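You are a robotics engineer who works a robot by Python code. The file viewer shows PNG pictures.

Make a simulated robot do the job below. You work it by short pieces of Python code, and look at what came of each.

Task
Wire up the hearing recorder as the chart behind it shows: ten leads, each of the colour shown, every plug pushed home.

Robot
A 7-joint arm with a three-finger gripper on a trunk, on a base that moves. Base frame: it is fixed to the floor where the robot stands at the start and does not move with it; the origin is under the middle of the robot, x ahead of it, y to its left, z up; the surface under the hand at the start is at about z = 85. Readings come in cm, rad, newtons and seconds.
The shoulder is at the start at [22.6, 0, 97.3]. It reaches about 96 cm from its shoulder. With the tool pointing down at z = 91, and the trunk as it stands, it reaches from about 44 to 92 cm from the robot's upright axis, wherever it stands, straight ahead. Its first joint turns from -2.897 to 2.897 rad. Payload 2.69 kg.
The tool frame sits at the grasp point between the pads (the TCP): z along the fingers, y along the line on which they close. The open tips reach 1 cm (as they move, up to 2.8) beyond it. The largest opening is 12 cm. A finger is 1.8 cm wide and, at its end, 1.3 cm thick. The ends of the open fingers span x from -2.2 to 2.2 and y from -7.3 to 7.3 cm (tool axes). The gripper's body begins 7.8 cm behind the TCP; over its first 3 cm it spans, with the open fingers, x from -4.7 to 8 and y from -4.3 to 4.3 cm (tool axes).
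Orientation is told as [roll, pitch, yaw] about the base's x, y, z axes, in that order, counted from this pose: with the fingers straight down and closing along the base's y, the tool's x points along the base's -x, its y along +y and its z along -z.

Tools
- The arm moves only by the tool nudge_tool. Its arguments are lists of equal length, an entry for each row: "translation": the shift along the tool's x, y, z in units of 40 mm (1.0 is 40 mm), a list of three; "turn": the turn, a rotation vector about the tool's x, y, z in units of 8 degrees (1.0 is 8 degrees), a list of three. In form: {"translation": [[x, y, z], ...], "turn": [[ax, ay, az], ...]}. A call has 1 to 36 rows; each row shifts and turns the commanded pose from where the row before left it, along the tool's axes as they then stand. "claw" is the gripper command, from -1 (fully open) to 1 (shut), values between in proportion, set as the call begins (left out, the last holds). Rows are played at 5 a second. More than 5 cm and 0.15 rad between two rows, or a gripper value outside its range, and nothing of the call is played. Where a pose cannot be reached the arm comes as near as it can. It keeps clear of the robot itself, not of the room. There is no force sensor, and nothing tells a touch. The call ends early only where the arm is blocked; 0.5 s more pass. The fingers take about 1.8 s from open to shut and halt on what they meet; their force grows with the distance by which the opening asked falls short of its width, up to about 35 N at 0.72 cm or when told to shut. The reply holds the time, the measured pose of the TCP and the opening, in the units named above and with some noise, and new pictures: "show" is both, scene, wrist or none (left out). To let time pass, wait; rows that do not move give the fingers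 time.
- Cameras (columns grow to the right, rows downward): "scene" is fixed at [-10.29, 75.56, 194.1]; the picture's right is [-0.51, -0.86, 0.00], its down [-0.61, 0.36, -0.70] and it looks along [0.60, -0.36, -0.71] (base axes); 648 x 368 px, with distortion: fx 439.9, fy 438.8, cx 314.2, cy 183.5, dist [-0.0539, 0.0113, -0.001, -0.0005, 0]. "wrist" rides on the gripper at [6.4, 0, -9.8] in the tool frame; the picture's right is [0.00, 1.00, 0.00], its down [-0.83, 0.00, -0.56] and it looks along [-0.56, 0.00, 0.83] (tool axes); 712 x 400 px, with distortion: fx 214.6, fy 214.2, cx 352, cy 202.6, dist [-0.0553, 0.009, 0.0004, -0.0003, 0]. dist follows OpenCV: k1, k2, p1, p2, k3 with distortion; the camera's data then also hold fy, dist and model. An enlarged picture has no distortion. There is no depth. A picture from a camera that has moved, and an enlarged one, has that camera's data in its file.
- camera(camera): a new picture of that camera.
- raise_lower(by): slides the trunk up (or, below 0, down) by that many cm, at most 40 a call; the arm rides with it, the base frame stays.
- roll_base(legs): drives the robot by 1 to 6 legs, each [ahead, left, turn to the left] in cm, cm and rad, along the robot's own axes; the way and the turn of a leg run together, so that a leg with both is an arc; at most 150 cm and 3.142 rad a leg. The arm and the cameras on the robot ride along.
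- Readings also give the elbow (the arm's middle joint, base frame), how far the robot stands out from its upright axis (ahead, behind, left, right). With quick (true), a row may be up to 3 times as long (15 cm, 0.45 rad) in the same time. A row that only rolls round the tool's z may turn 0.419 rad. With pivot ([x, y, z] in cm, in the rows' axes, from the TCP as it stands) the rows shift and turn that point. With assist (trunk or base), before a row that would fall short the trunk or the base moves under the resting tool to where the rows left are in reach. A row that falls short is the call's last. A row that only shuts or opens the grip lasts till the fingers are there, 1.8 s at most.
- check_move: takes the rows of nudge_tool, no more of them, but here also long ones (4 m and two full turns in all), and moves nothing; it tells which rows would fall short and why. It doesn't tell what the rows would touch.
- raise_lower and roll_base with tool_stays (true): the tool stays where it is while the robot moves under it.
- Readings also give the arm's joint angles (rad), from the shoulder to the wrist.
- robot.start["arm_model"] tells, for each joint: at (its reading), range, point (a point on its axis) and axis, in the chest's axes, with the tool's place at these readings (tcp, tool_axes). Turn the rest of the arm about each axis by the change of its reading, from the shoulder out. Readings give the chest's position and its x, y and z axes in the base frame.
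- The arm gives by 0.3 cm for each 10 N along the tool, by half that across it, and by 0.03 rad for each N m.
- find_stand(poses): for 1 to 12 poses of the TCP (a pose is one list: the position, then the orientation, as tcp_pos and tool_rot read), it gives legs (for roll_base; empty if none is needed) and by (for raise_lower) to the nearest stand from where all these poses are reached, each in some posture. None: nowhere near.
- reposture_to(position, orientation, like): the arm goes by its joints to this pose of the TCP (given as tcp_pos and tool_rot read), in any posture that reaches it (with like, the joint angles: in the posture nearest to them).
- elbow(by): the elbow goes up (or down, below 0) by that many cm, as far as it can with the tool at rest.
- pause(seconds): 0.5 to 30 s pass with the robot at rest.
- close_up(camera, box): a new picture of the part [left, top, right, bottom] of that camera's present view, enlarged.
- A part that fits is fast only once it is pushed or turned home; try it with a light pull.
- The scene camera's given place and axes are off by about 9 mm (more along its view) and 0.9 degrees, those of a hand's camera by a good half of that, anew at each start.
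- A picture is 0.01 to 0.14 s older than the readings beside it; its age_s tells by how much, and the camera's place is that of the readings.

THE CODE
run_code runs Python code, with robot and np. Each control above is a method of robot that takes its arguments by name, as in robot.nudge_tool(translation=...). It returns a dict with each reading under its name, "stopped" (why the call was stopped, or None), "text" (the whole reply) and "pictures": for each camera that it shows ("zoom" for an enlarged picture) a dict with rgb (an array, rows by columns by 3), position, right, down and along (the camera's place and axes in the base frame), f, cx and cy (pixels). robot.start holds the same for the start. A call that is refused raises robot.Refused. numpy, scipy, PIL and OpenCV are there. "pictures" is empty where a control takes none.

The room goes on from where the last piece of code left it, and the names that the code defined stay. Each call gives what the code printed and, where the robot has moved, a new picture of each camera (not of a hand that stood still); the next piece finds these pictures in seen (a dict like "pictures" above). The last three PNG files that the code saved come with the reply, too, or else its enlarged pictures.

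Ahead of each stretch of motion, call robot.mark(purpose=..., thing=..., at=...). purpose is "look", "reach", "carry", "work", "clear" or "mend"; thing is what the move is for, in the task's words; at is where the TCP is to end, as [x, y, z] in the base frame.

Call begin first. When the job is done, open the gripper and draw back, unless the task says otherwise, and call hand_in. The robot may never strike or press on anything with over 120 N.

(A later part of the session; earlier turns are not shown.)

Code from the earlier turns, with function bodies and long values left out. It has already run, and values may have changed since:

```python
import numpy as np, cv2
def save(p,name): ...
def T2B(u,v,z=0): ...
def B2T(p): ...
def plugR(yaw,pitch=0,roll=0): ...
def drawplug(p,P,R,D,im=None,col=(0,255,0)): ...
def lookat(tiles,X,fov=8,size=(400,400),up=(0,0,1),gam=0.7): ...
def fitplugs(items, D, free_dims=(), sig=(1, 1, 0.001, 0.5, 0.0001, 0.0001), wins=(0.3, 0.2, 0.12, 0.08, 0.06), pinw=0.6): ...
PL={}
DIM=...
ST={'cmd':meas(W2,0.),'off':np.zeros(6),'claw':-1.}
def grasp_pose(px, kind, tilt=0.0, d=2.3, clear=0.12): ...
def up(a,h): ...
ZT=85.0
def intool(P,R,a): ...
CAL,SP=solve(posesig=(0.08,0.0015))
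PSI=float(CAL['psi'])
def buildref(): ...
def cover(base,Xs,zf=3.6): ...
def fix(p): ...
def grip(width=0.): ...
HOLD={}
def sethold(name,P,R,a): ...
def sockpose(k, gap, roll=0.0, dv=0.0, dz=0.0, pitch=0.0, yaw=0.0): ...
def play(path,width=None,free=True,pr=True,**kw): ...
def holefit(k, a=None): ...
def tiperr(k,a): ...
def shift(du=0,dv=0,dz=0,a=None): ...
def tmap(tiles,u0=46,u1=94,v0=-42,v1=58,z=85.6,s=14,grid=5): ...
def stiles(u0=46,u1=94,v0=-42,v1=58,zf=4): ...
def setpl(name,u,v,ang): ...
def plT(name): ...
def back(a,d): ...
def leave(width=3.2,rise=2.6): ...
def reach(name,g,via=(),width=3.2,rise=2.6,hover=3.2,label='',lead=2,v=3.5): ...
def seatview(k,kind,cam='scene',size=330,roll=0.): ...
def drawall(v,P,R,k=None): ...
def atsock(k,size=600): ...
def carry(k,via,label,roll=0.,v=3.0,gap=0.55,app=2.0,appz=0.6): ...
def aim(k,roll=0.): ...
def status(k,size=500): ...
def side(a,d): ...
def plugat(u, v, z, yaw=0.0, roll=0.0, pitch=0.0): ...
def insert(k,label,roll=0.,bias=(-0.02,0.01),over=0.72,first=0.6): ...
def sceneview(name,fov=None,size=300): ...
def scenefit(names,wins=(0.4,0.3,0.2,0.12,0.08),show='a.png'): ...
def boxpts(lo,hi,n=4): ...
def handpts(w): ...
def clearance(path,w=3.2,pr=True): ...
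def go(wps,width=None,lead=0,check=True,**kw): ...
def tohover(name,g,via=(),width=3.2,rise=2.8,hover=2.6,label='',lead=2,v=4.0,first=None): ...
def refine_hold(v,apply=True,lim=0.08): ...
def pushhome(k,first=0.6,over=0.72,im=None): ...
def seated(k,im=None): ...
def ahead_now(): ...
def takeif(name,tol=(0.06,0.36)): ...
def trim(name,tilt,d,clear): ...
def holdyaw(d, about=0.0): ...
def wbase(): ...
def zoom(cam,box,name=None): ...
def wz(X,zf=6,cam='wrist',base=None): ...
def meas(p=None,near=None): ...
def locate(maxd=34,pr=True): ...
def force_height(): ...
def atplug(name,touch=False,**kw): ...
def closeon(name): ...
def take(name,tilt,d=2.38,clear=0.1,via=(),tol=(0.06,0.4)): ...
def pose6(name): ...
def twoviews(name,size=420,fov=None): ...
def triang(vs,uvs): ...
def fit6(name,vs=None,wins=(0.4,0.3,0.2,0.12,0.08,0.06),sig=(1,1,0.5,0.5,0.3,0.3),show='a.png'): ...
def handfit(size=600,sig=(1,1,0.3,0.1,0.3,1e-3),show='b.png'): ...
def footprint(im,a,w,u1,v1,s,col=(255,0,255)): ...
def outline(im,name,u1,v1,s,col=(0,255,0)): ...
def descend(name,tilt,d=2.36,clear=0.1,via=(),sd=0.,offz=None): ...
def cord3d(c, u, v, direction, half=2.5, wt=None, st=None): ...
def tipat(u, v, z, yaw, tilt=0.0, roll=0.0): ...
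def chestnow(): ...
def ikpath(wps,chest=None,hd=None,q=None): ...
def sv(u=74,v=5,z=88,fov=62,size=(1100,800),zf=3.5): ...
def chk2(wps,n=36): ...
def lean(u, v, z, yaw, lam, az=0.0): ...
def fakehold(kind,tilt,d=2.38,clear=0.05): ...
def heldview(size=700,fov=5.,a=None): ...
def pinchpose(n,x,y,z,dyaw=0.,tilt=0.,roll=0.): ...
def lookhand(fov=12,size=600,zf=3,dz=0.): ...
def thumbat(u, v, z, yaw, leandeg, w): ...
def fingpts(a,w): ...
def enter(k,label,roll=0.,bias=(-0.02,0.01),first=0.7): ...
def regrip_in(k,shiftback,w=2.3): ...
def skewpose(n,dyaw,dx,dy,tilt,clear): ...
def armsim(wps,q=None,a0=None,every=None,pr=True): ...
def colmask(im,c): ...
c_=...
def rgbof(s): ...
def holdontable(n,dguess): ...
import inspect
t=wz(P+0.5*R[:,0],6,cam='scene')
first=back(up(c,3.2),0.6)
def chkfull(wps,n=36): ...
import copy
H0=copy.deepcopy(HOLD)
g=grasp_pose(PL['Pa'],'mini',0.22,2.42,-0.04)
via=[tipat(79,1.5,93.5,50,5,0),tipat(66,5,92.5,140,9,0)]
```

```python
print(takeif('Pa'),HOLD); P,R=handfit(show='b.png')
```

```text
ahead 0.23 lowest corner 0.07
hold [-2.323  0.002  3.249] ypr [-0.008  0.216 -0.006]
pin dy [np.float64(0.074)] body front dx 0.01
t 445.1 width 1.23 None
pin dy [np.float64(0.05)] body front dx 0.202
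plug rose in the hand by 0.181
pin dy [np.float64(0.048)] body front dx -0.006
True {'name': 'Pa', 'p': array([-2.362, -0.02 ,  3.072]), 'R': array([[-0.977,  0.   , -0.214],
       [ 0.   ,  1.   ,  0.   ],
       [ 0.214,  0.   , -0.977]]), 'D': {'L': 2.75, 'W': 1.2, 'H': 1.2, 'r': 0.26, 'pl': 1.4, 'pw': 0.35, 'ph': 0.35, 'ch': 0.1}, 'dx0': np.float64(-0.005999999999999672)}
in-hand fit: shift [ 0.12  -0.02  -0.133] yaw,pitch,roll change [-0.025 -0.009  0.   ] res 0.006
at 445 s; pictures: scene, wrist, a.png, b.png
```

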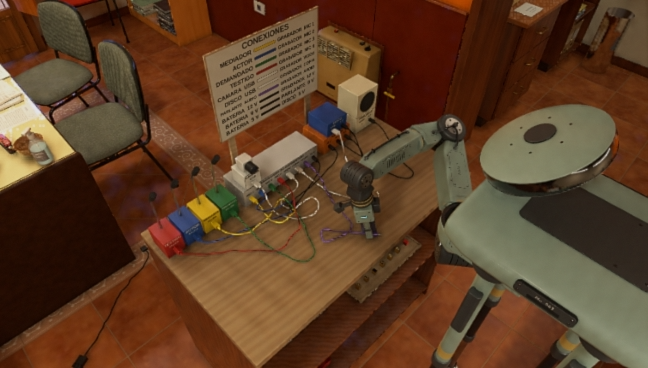

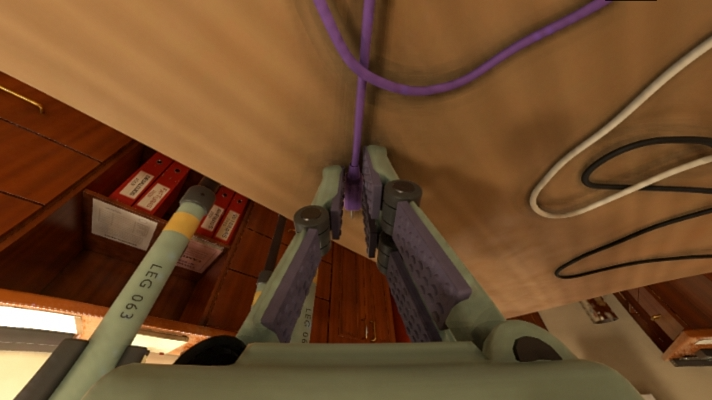

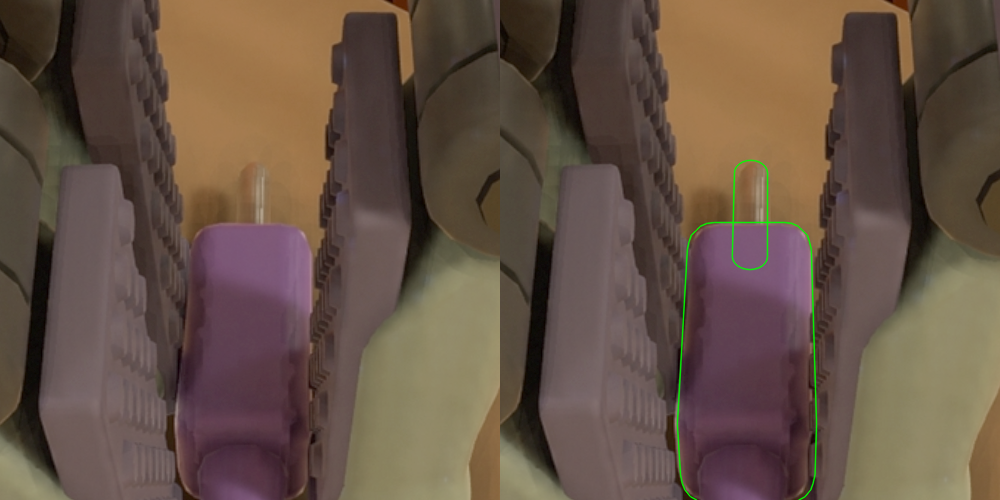

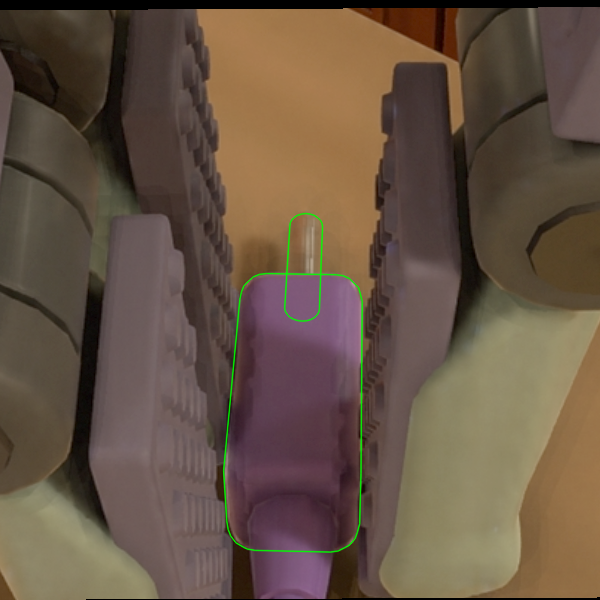

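```python
holdontable('Pa',2.55); print(HOLD['p'])
P,R=handfit(sig=(1,1,0.05,0.1,0.03,1e-3),show='b.png'); sethold('Pa',P,R,ST['loc'])
v,P,R=heldview(size=500); o,dx=refine_hold(v,False); HOLD['dx0']=dx; save(np.hstack([v['rgb'],drawall(v,P,R)]),'a.png')
via=[plugat(53.8,4.2,88.5,215),plugat(56,-3,94,165),plugat(63,-14,96,105),plugat(73,-24,94.5,45),plugat(83,-29.5,90.8,6)]
print([w[3].round(2) for w in via])
print(chk2(via+[sockpose('PA',0.55)])); armsim(via+[sockpose('PA',0.55)]);
```

```text
height set by touch, change 0.116
Pa moved [-0.024  0.036 -0.025] res 0.006
hold [-2.488 -0.039  3.277] ypr [-0.025  0.214 -0.01 ]
ahead (0.3946944418566829, 0.06783331979633545)
pin dy [np.float64(0.05)] body front dx 0.022
[-2.488 -0.02   3.277]
in-hand fit: shift [ 0.002 -0.022  0.002] yaw,pitch,roll change [-0.025 -0.007  0.   ] res 0.007
hold [-2.491 -0.042  3.276] ypr [-0.026  0.221 -0.006]
pin dy [np.float64(0.096)] body front dx 0.006
[np.float64(4.03), np.float64(3.16), np.float64(2.11), np.float64(1.07), np.float64(0.39)]
every row is in reach
[56.  6. 91.] [ 0.96  1.87 -1.14  2.34  2.25 -1.81 -2.29] err 0.00 elbow [ 53. -26. 109.] wrist [ 61.   9. 114.]
[59. -4. 97.] [ 1.37  1.93 -1.08  2.17  2.37 -1.82 -1.92] err 0.00 elbow [ 41. -32. 112.] wrist [ 64.  -5. 120.]
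[ 64. -17.  99.] [ 1.67  2.01 -1.2   1.92  2.34 -1.71 -1.45] err 0.00 elbow [ 31. -32. 114.] wrist [ 65. -22. 122.]
[ 71. -26.  97.] [ 1.69  2.15 -1.44  1.73  2.31 -1.42 -0.74] err 0.00 elbow [ 31. -30. 118.] wrist [ 67. -30. 120.]
[ 80. -30.  93.] [ 1.44  2.16 -1.68  1.55  2.19 -1.27 -0.09] err 0.00 elbow [ 39. -29. 117.] wrist [ 75. -31. 116.]
[ 86. -30.  91.] [ 1.23  2.1  -1.8   1.35  2.13 -1.27  0.01] err 0.00 elbow [ 45. -29. 115.] wrist [ 81. -30. 114.]
at 445 s; pictures: scene, wrist, b.png, a.png
```

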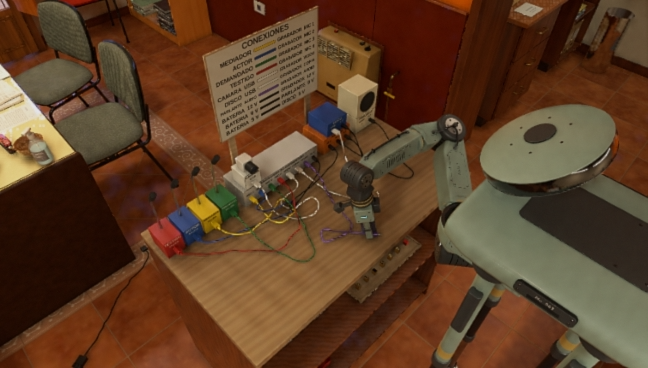

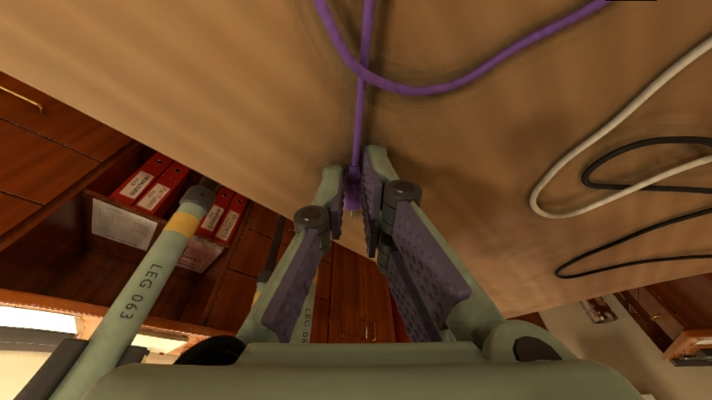

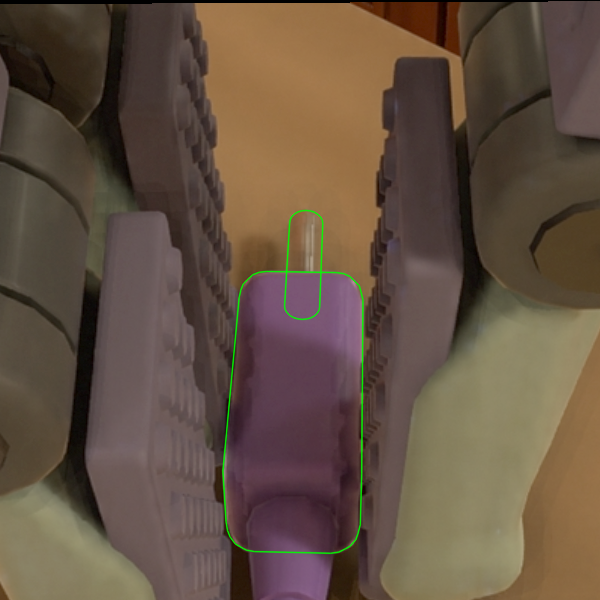

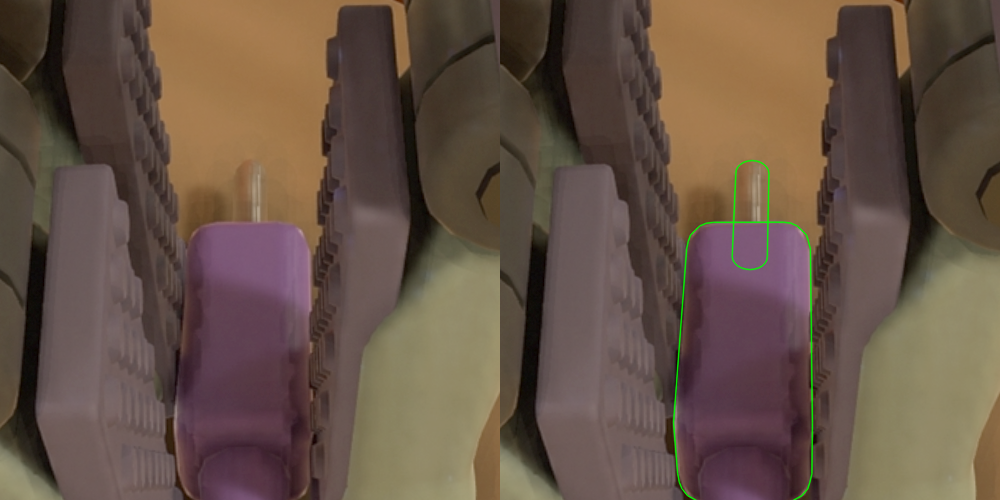

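```python
HOLD['p']=HOLD['p']+0.04*HOLD['R'][:,2]-0.042*HOLD['R'][:,0]; HOLD['p'][1]=-0.03
_sock0=sockpose
def sockpose(k,gap,roll=0.,dv=0.,dz=0.,pitch=0.,yaw=0.):
    return _sock0(k,gap,roll,dv,dz,pitch+(0.018 if k=='PA' else 0),yaw)
clearance([sockpose('PA',-1.4)],1.2)
a=carry('PA',via,'purple lead to PARLANTE AUDIO',app=1.5,appz=0.6,gap=0.5)
```

```text
clear [(('fing', 'spk'), 0.27, 0), (('bump', 'spk'), 0.45, 0), (('palm', 'spk'), 2.38, 0)]
clear [(('fing', 'spk'), 2.17, 33), (('bump', 'spk'), 2.35, 33), (('palm', 'spk'), 4.28, 33)]
t 452.4 rows 34 w 1.23 err [ 0.22   0.076 -0.208  0.004  0.001  0.   ] q [ 1.25  1.88 -1.53  1.37  1.84 -1.43  0.11] elb [ 52. -19. 109.]
loc n=5 rms 0.007 d [-0.05 -0.    0.  ] sd [0.04 0.03 0.03] | T [ 86.59 -29.94  90.42] -cmd [ 0.174  0.053 -0.207  0.003  0.001  0.   ]
hole [ 0.012  0.013 -0.002  0.007] tip [-0.443  0.091 -0.21 ]
at 452 s; pictures: scene, wrist, a.png
```

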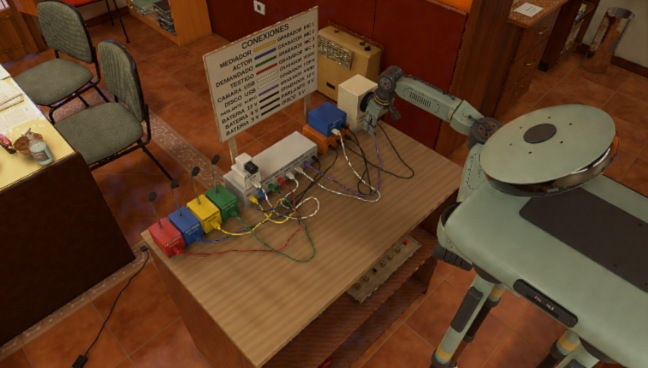

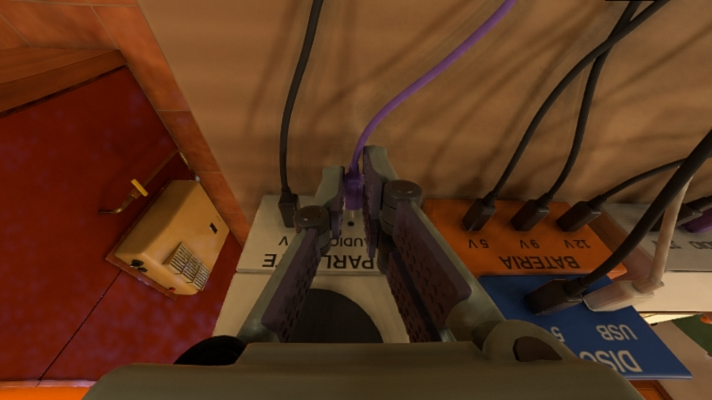

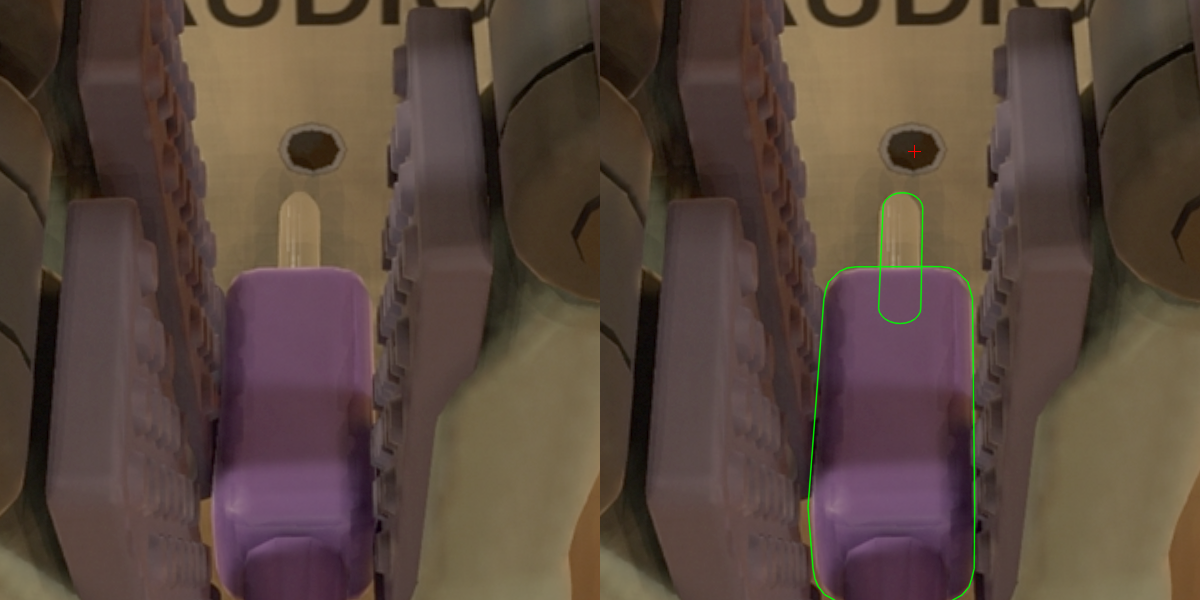

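```python
P,R=handfit(sig=(1,1,0.02,0.1,0.02,1e-3),show='b.png'); sethold('Pa',P,R,ST['loc'])
v,P,R=heldview(size=500); o,dx=refine_hold(v,False); HOLD['dx0']=dx; print(tiperr('PA',ST['loc']))
save(np.hstack([v['rgb'],drawall(v,P,R,'PA')]),'c.png')
print(insert('PA','purple plug into PARLANTE AUDIO',bias=(-0.015,0),first=0.5,over=0.68))
```

```text
in-hand fit: shift [ 0.192  0.017 -0.18 ] yaw,pitch,roll change [ 0.007  0.015 -0.   ] res 0.007
hold [-2.606 -0.018  3.445] ypr [-0.019  0.206 -0.004]
pin dy [np.float64(0.006)] body front dx 0.018
[-0.249  0.118 -0.365]
trim v -0.106 z 0.378
pin dy [np.float64(-0.008)] body front dx 0.006
entered [ 0.485  0.092 -0.131] +dx 0.47
t 455.4 rows 8 w 1.23 err [ 0.561  0.113 -0.342  0.003  0.002 -0.001] q [ 1.18  1.89 -1.55  1.27  1.85 -1.46  0.09] elb [ 54. -18. 109.]
loc n=5 rms 0.004 d [-0.03  0.12  0.03] sd [0.04 0.04 0.03] | T [ 88.51 -29.92  90.75] -cmd [ 0.491  0.232 -0.327  0.003  0.001  0.001]
pin dy [np.float64(-0.004)] body front dx 0.006
tip [ 1.632  0.089 -0.106] gap to face -0.122
True
at 455 s; pictures: scene, wrist, b.png, c.png, a.png
```

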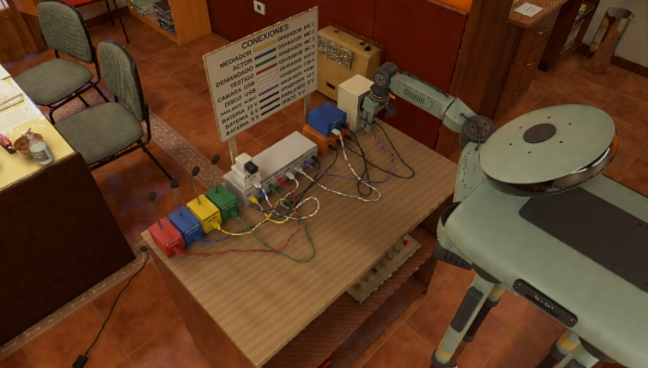

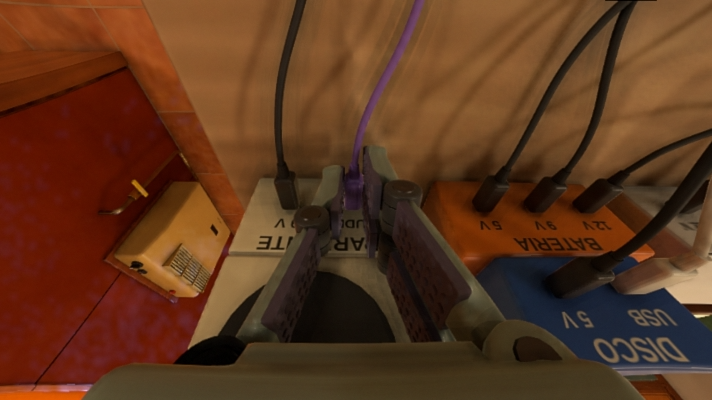

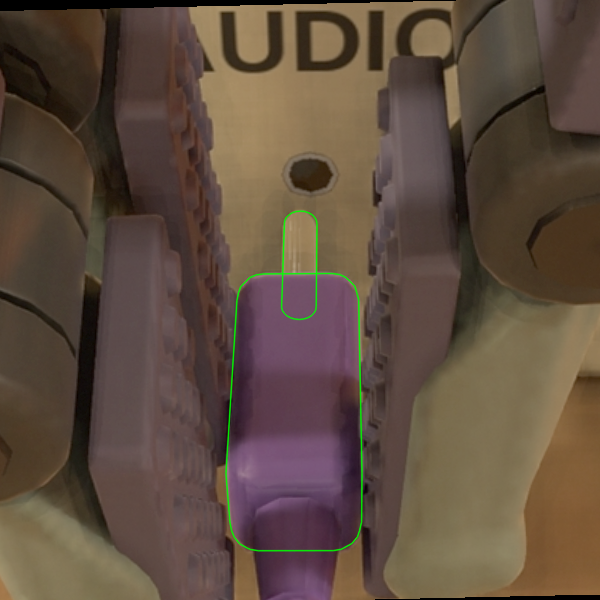

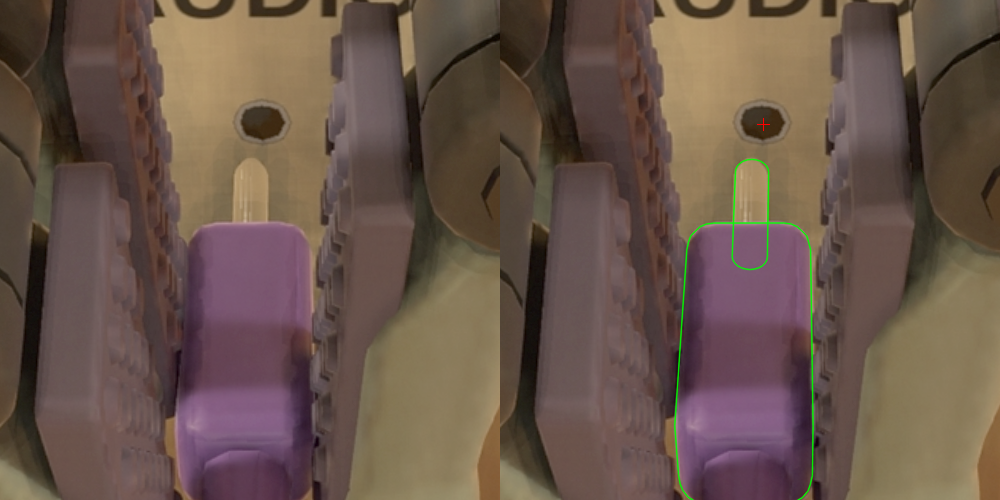

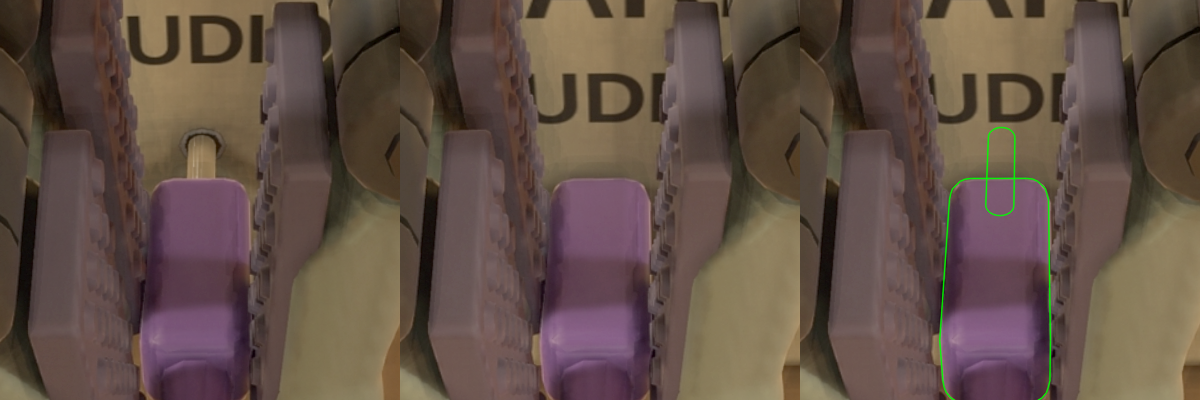

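```python
c=ST['loc'].copy(); ST['off']=np.zeros(6)
w1=back(up(ST['cmd'],3.0),1.0); w2=tipat(83,-24,98,0,10,0)
robot.mark(purpose='clear',thing='purple plug in PARLANTE AUDIO',at=w2[:3].tolist())
print(chk2([w1,w2]))
go([w1,w2],width=2.4,lead=2,v=[2.0,3.0],ramp=1.8)
a=locate()
KK={'G12':'dc','B12':'dc','B9':'dc','B5':'dc','P9':'dc','D5':'dc','PA':'mini','AUD':'mini','COP':'usb','VID':'usb','DU':'usb','CAM':'usb','M1':'jack','M2':'jack','M3':'jack','M4':'jack','DEM':'jack','MED':'jack','ACT':'jack','TES':'jack'}
ims=[seatview(k,KK[k],cam='wrist',size=300) for k in ('PA','P9','B5','B9','B12','G12')]
save(np.vstack([np.hstack(ims[i:i+2]) for i in (0,2,4)]),'a.png')
```

```text
every row is in reach
clear [(('fing', 'spk'), 0.94, 0), (('bump', 'spk'), 0.95, 0), (('palm', 'spk'), 2.91, 0)]
t 457.9 rows 9 w 2.41 err [ 0.311 -0.014 -0.282  0.007  0.003  0.003] q [ 1.24  1.96 -1.31  1.42  1.88 -1.7   0.26] elb [ 51. -18. 112.]
loc n=3 rms 0.002 d [-0.04  0.08  0.03] sd [0.05 0.06 0.04] | T [ 82.77 -24.   100.51] -cmd [ 0.247  0.065 -0.249  0.008  0.003  0.003]
at 458 s; pictures: scene, wrist, a.png
```

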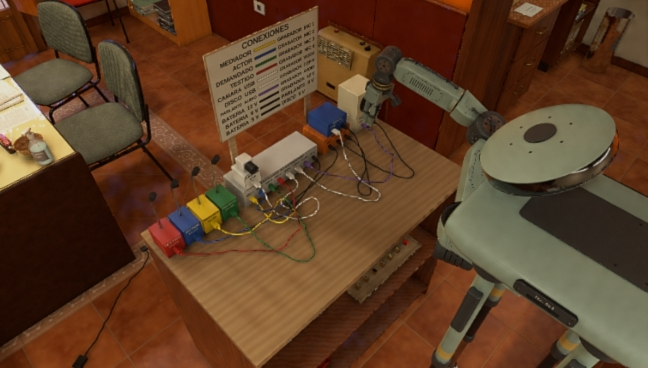

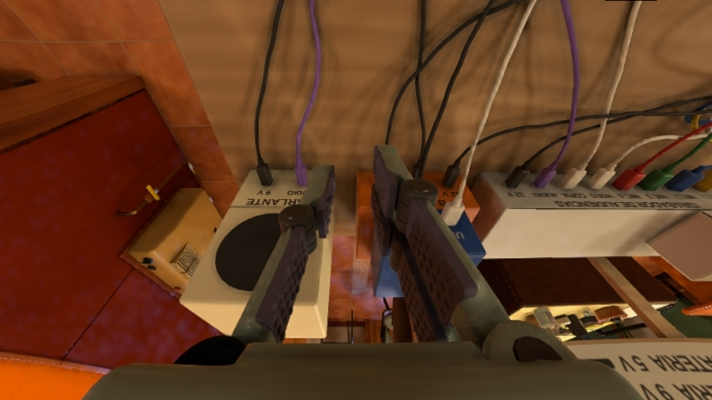

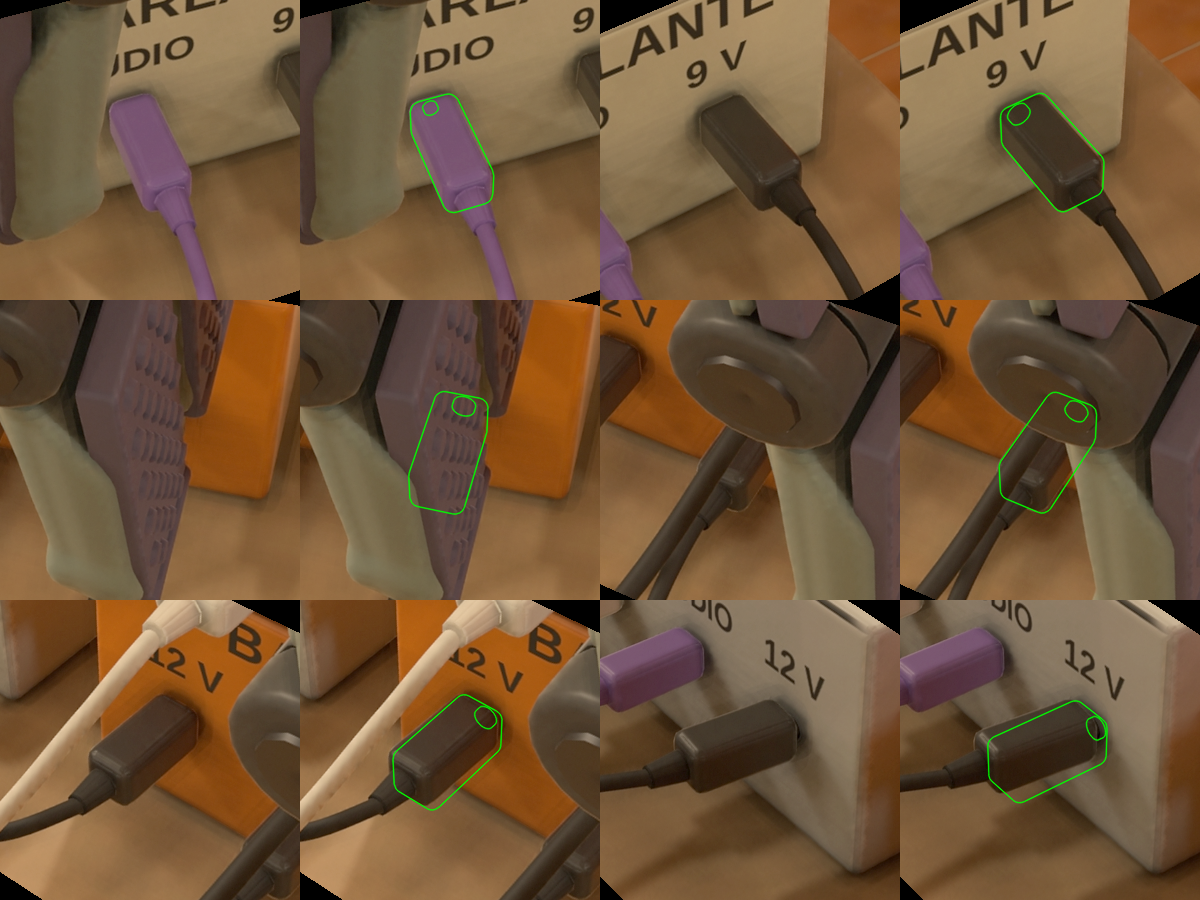

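```python
ims=[seatview(k,KK[k],cam='wrist',size=400) for k in ('G12','AUD','COP','VID')]
save(np.vstack([np.hstack(ims[i:i+2]) for i in (0,2)]),'a.png')
ims=[seatview(k,KK[k],cam='scene',size=300) for k in ('G12','AUD','COP','VID','B12','B9','B5','D5')]
save(np.vstack([np.hstack(ims[i:i+2]) for i in (0,2,4,6)]),'b.png')
```

```text
at 458 s; pictures: a.png, b.png
```

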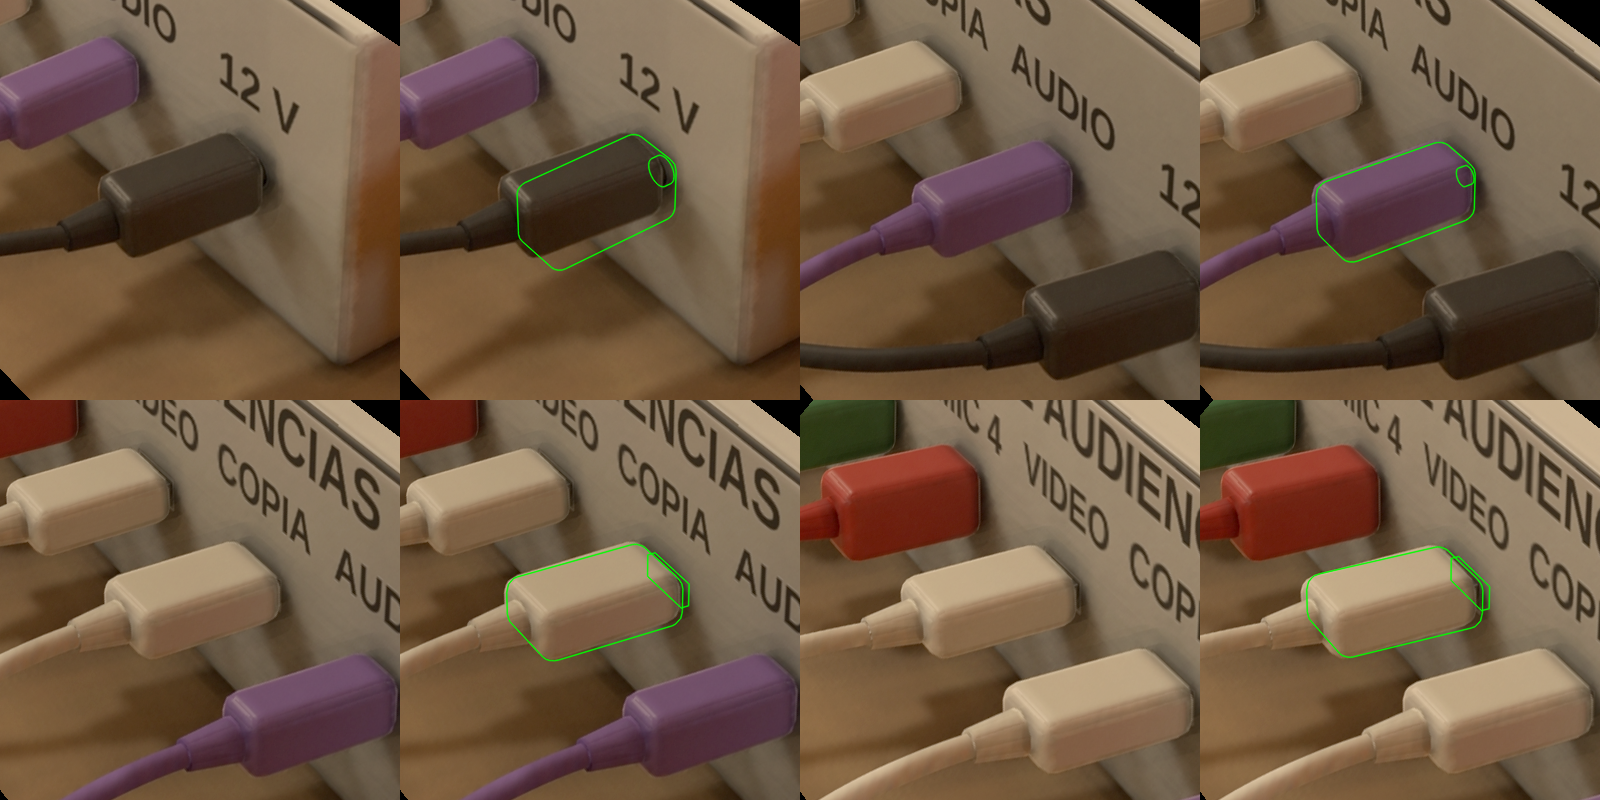

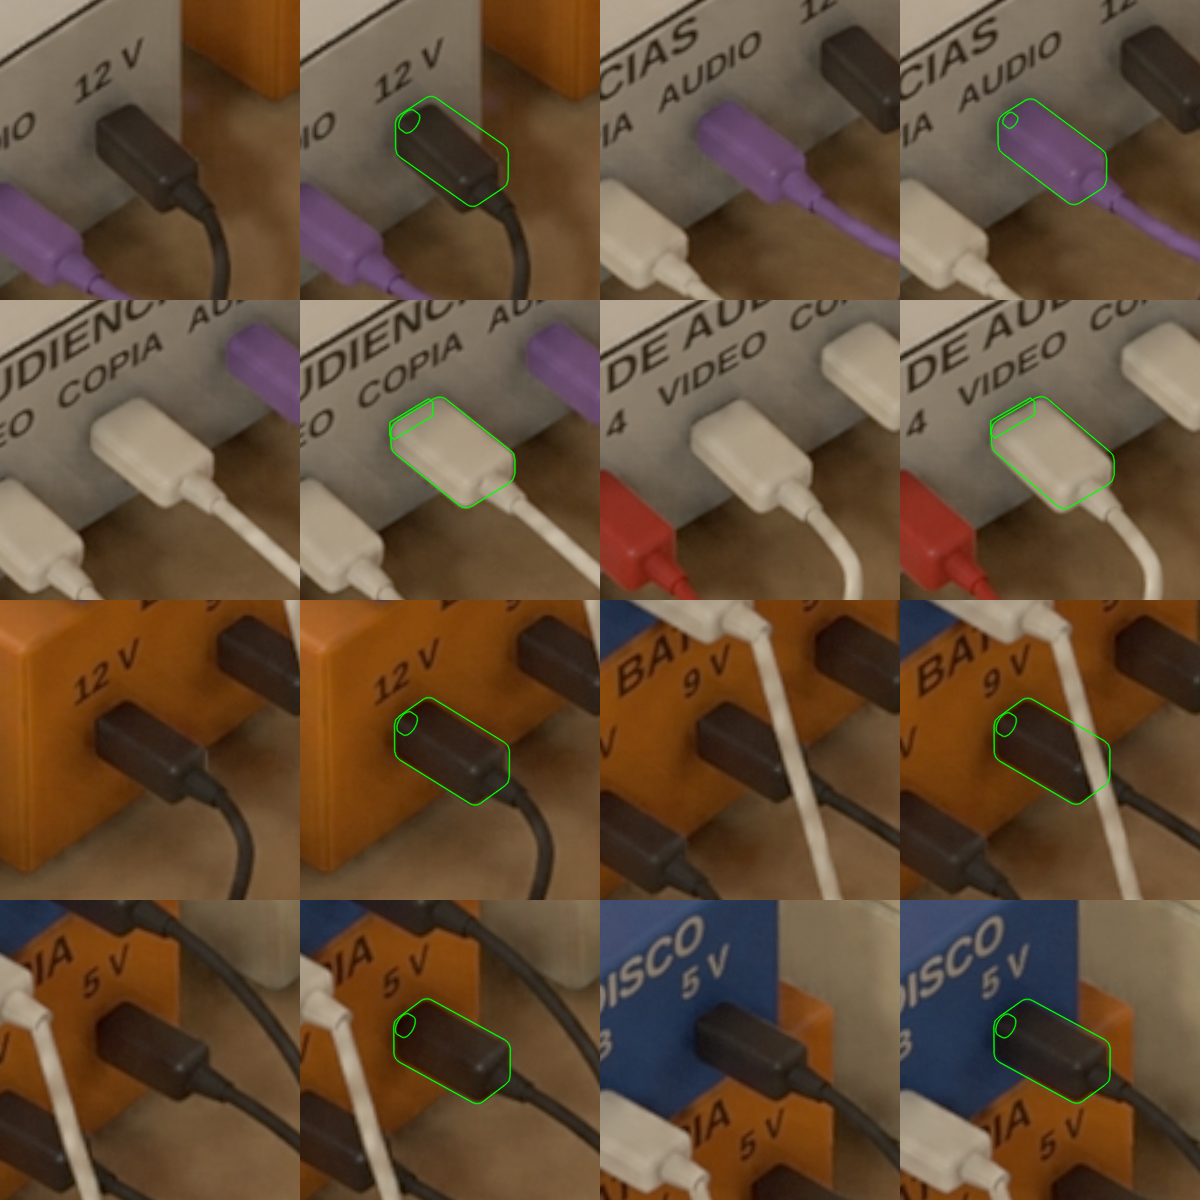

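```python
def seatfit(k,cams=('scene','wrist'),roll=0.,size=330,wins=(0.25,0.15,0.1,0.06,0.05),sig=(0.3,0.3,0.04,0.15,0.08,0.5)):
    D=dict(DIM[KK[k]],pl=0.15,ch=0.01); V=[]
    for cam in cams:
        t=wz(SP[k]+T2B(-1.5,0,0),6,cam=cam); V.append(lookat([t],SP[k]+T2B(-1.3,0,0),6,(size,size)))
    x0=(SP[k][0],SP[k][1],SP[k][2]-ZT-D['H']/2,PSI,0,roll)
    DD,xs,poses,e=fitplugs([[V,x0]],D,(),sig=sig,wins=wins,pinw=0.)
    d=B2T(poses[0][0]-SP[k]); print('%-4s gap %.2f dv %.2f dz %.2f yaw %.3f pitch %.3f roll %.2f res %.3f'%(k,-d[0],d[1],d[2],xs[0][3]-PSI,xs[0][4],xs[0][5],e))
    return np.hstack([drawplug(v,*poses[0],D) for v in V])
ims=[seatfit(k) for k in ('PA','P9','B12','G12','AUD','COP','VID','M4')]
save(np.vstack([np.hstack(ims[i:i+2]) for i in (0,2,4,6)]),'a.png')
ims=[seatview(k,KK[k],cam='scene',size=260) for k in ('M4','M3','M2','M1','DEM','MED','ACT','TES','CAM','DU','PA','P9')]
save(np.vstack([np.hstack(ims[i:i+3]) for i in (0,3,6,9)]),'b.png')
```

```text
PA   gap 0.06 dv 0.05 dz 0.11 yaw -0.001 pitch 0.028 roll -0.07 res 0.012
P9   gap -0.12 dv -0.07 dz -0.21 yaw -0.030 pitch -0.059 roll -0.14 res 0.004
B12  gap 0.04 dv 0.03 dz 0.12 yaw -0.042 pitch 0.012 roll 0.16 res 0.008
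G12  gap 0.15 dv 0.13 dz 0.07 yaw -0.118 pitch 0.010 roll -0.33 res 0.010
AUD  gap 0.06 dv 0.05 dz 0.07 yaw -0.003 pitch 0.007 roll -0.15 res 0.010
COP  gap 0.03 dv 0.05 dz 0.07 yaw 0.010 pitch 0.019 roll -0.02 res 0.003
VID  gap 0.08 dv 0.07 dz 0.04 yaw -0.011 pitch 0.044 roll -0.00 res 0.004
M4   gap 0.07 dv 0.06 dz 0.06 yaw -0.008 pitch 0.007 roll -0.12 res 0.012
at 458 s; pictures: a.png, b.png
```

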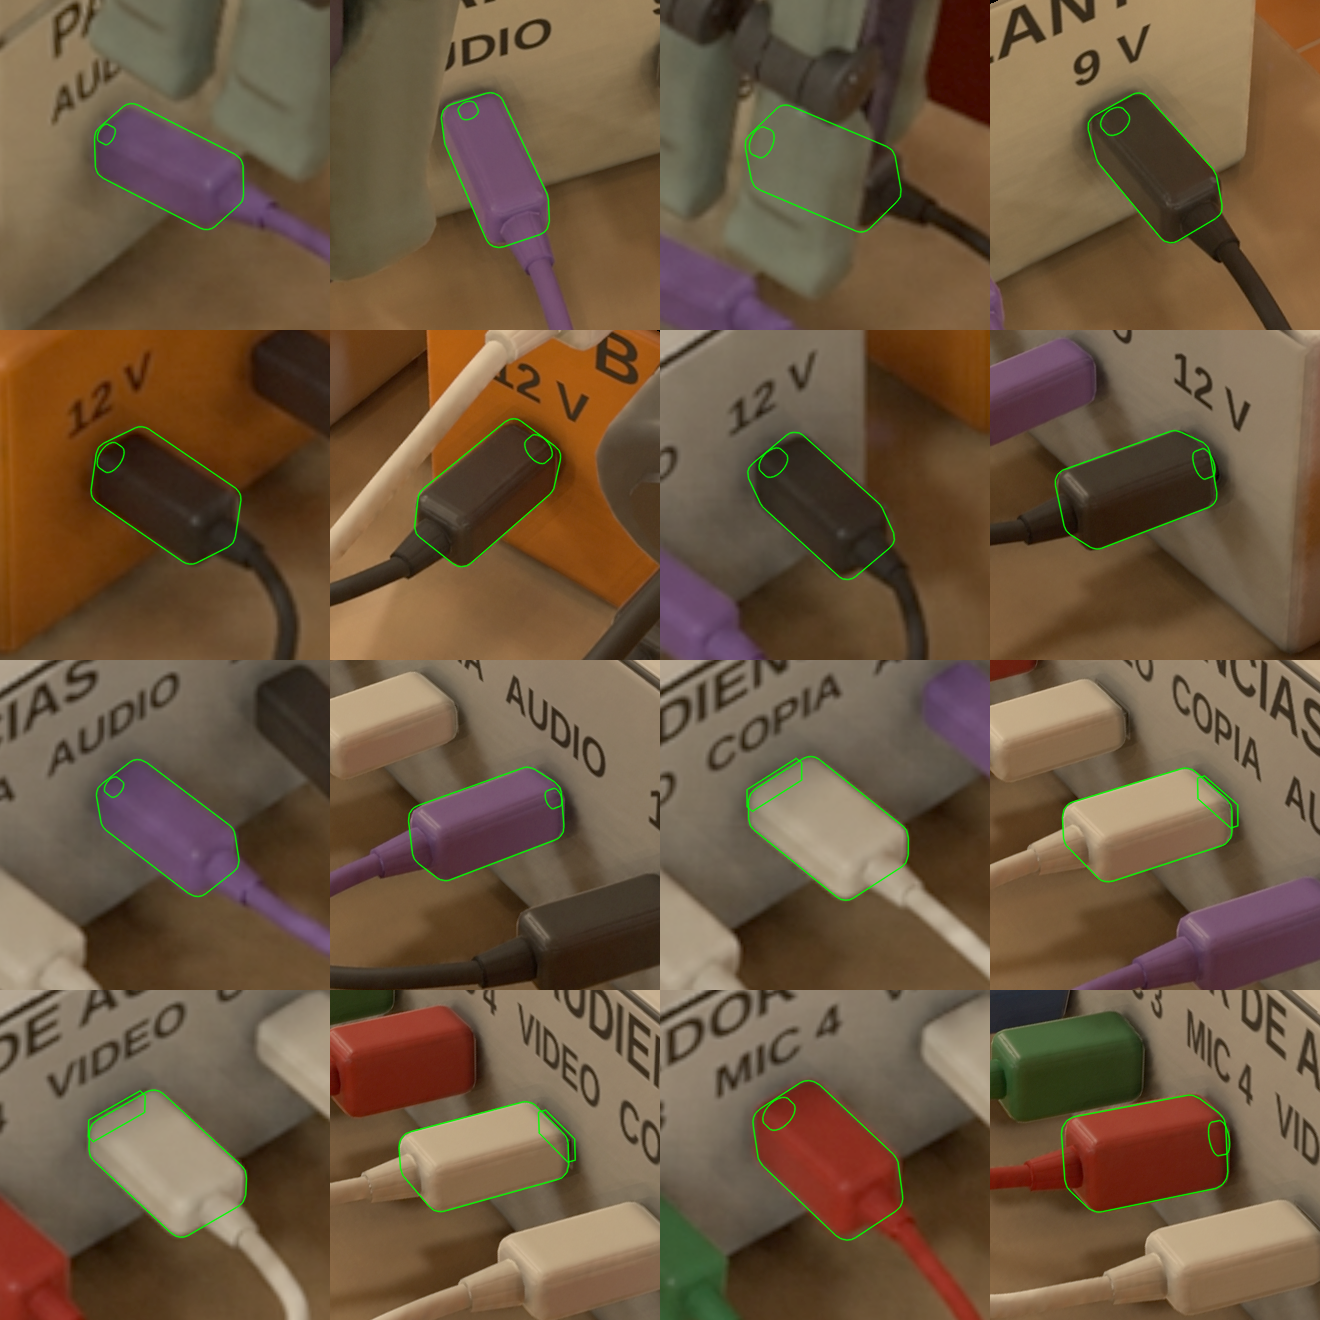

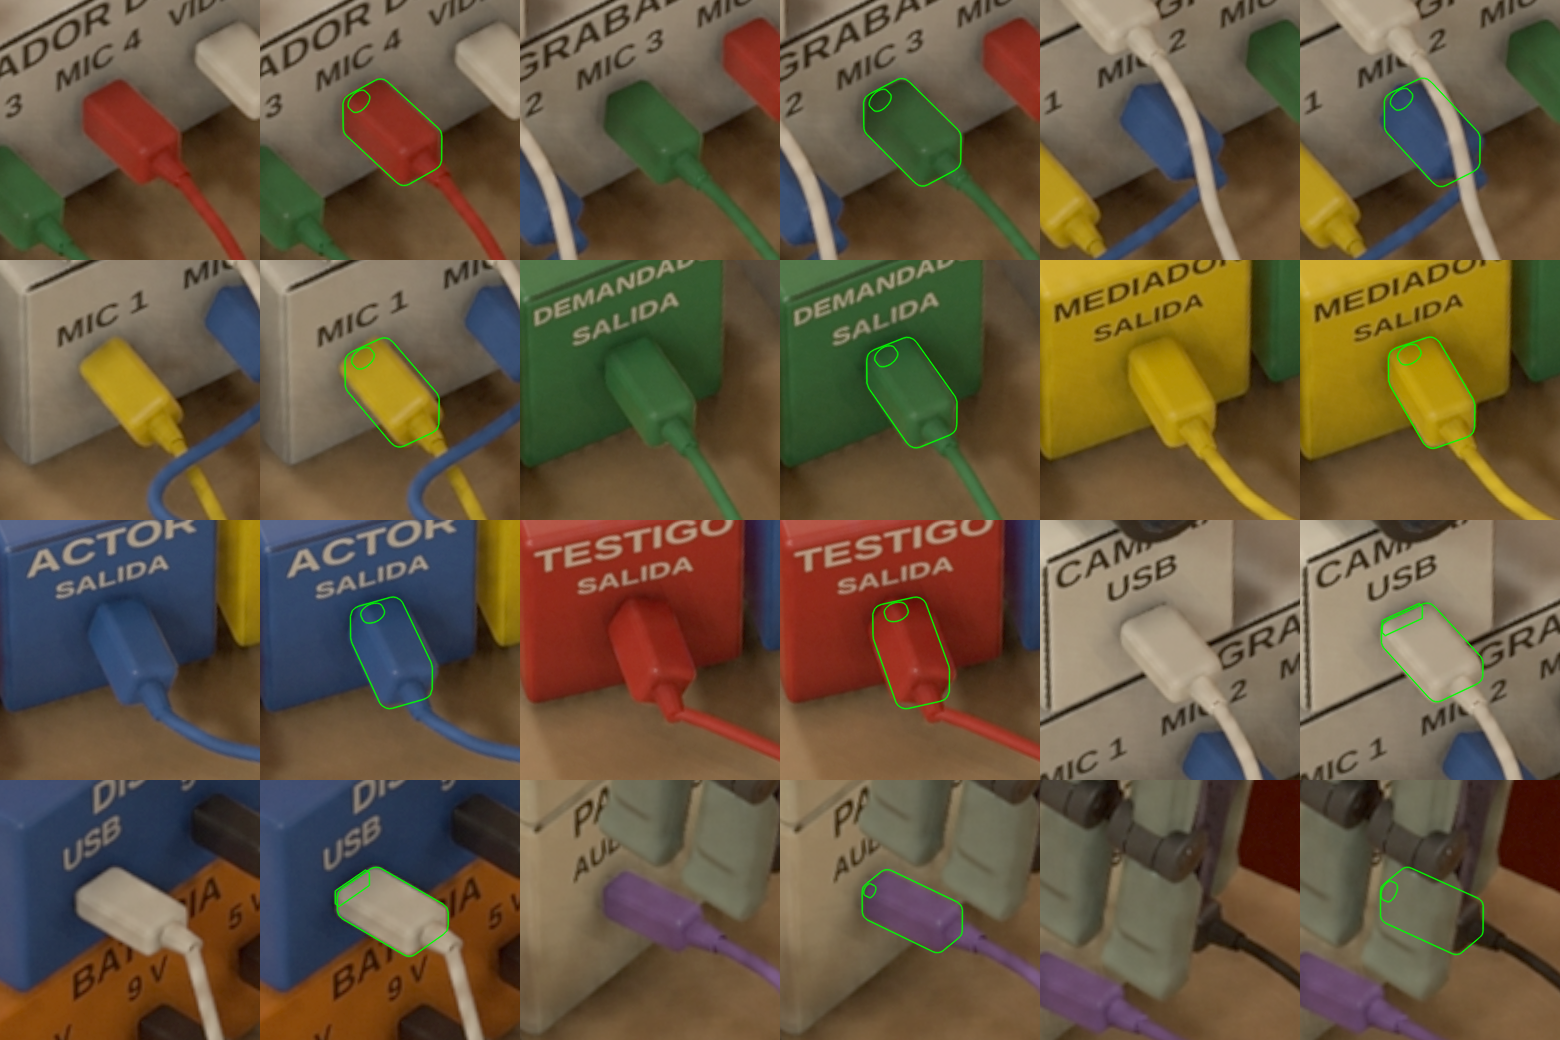

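```python
im=tmap(stiles(70,94,-16,44,zf=6),70,94,-16,44,s=26,grid=5,z=87.3); save(im,'a.png')
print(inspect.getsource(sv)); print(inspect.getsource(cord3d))
save(sv(81,19,87,22,1000,6),'b.png')
c_=T2B(81,18,87.3); t=wz(c_,5); save(lookat([t],c_,24,(1100,800))['rgb'],'c.png')
```

```text
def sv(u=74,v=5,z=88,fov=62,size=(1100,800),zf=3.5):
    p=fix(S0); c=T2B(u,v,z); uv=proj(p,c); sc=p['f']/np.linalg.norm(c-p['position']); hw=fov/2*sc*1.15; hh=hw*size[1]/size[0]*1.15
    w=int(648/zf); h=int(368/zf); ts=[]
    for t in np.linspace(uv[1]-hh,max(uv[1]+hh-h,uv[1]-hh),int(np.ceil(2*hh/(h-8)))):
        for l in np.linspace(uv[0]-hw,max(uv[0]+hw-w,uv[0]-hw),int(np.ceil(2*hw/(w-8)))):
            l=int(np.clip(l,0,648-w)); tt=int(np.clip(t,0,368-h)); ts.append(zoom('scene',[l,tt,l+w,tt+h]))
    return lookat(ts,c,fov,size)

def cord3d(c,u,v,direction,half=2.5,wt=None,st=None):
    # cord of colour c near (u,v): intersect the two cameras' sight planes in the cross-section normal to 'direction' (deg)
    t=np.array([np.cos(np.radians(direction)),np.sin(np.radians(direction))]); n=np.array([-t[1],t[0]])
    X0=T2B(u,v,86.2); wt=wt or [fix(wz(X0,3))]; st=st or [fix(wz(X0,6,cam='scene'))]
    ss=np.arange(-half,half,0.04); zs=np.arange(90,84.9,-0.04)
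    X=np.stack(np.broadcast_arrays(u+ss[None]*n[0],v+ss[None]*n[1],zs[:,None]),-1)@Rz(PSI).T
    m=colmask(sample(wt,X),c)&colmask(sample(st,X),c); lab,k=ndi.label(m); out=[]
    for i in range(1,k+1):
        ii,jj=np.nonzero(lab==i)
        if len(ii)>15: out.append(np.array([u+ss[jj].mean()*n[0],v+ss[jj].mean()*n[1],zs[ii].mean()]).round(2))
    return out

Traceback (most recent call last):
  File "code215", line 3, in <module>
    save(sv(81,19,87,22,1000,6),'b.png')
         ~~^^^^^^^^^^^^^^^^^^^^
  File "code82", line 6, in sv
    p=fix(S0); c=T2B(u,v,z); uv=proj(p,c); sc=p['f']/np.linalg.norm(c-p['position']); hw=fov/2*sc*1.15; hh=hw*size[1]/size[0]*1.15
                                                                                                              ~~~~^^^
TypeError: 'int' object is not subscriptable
at 458 s; pictures: a.png
```

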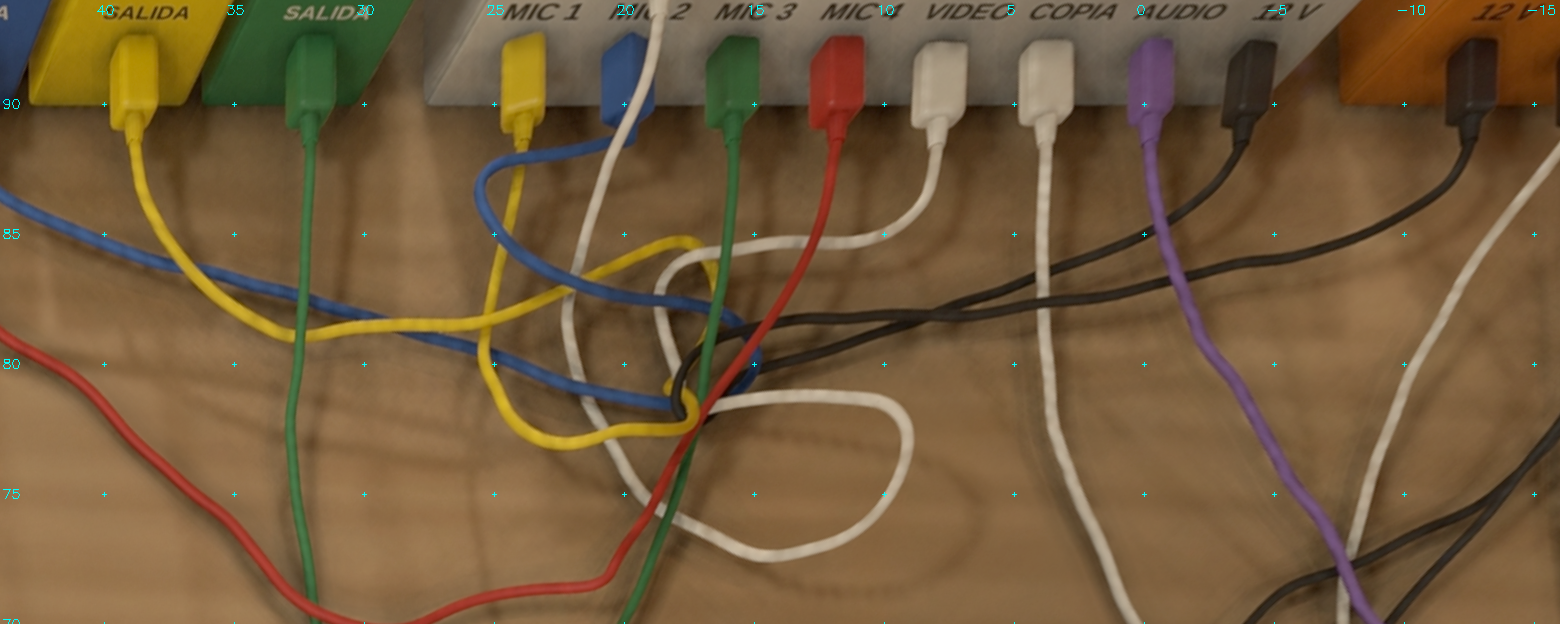

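```python
save(sv(81,19,87,20,(1100,800),6),'b.png')
c_=T2B(81,18,87.3); t=wz(c_,5); save(lookat([t],c_,24,(1100,800))['rgb'],'c.png')
```

```text
at 458 s; pictures: b.png, c.png
```

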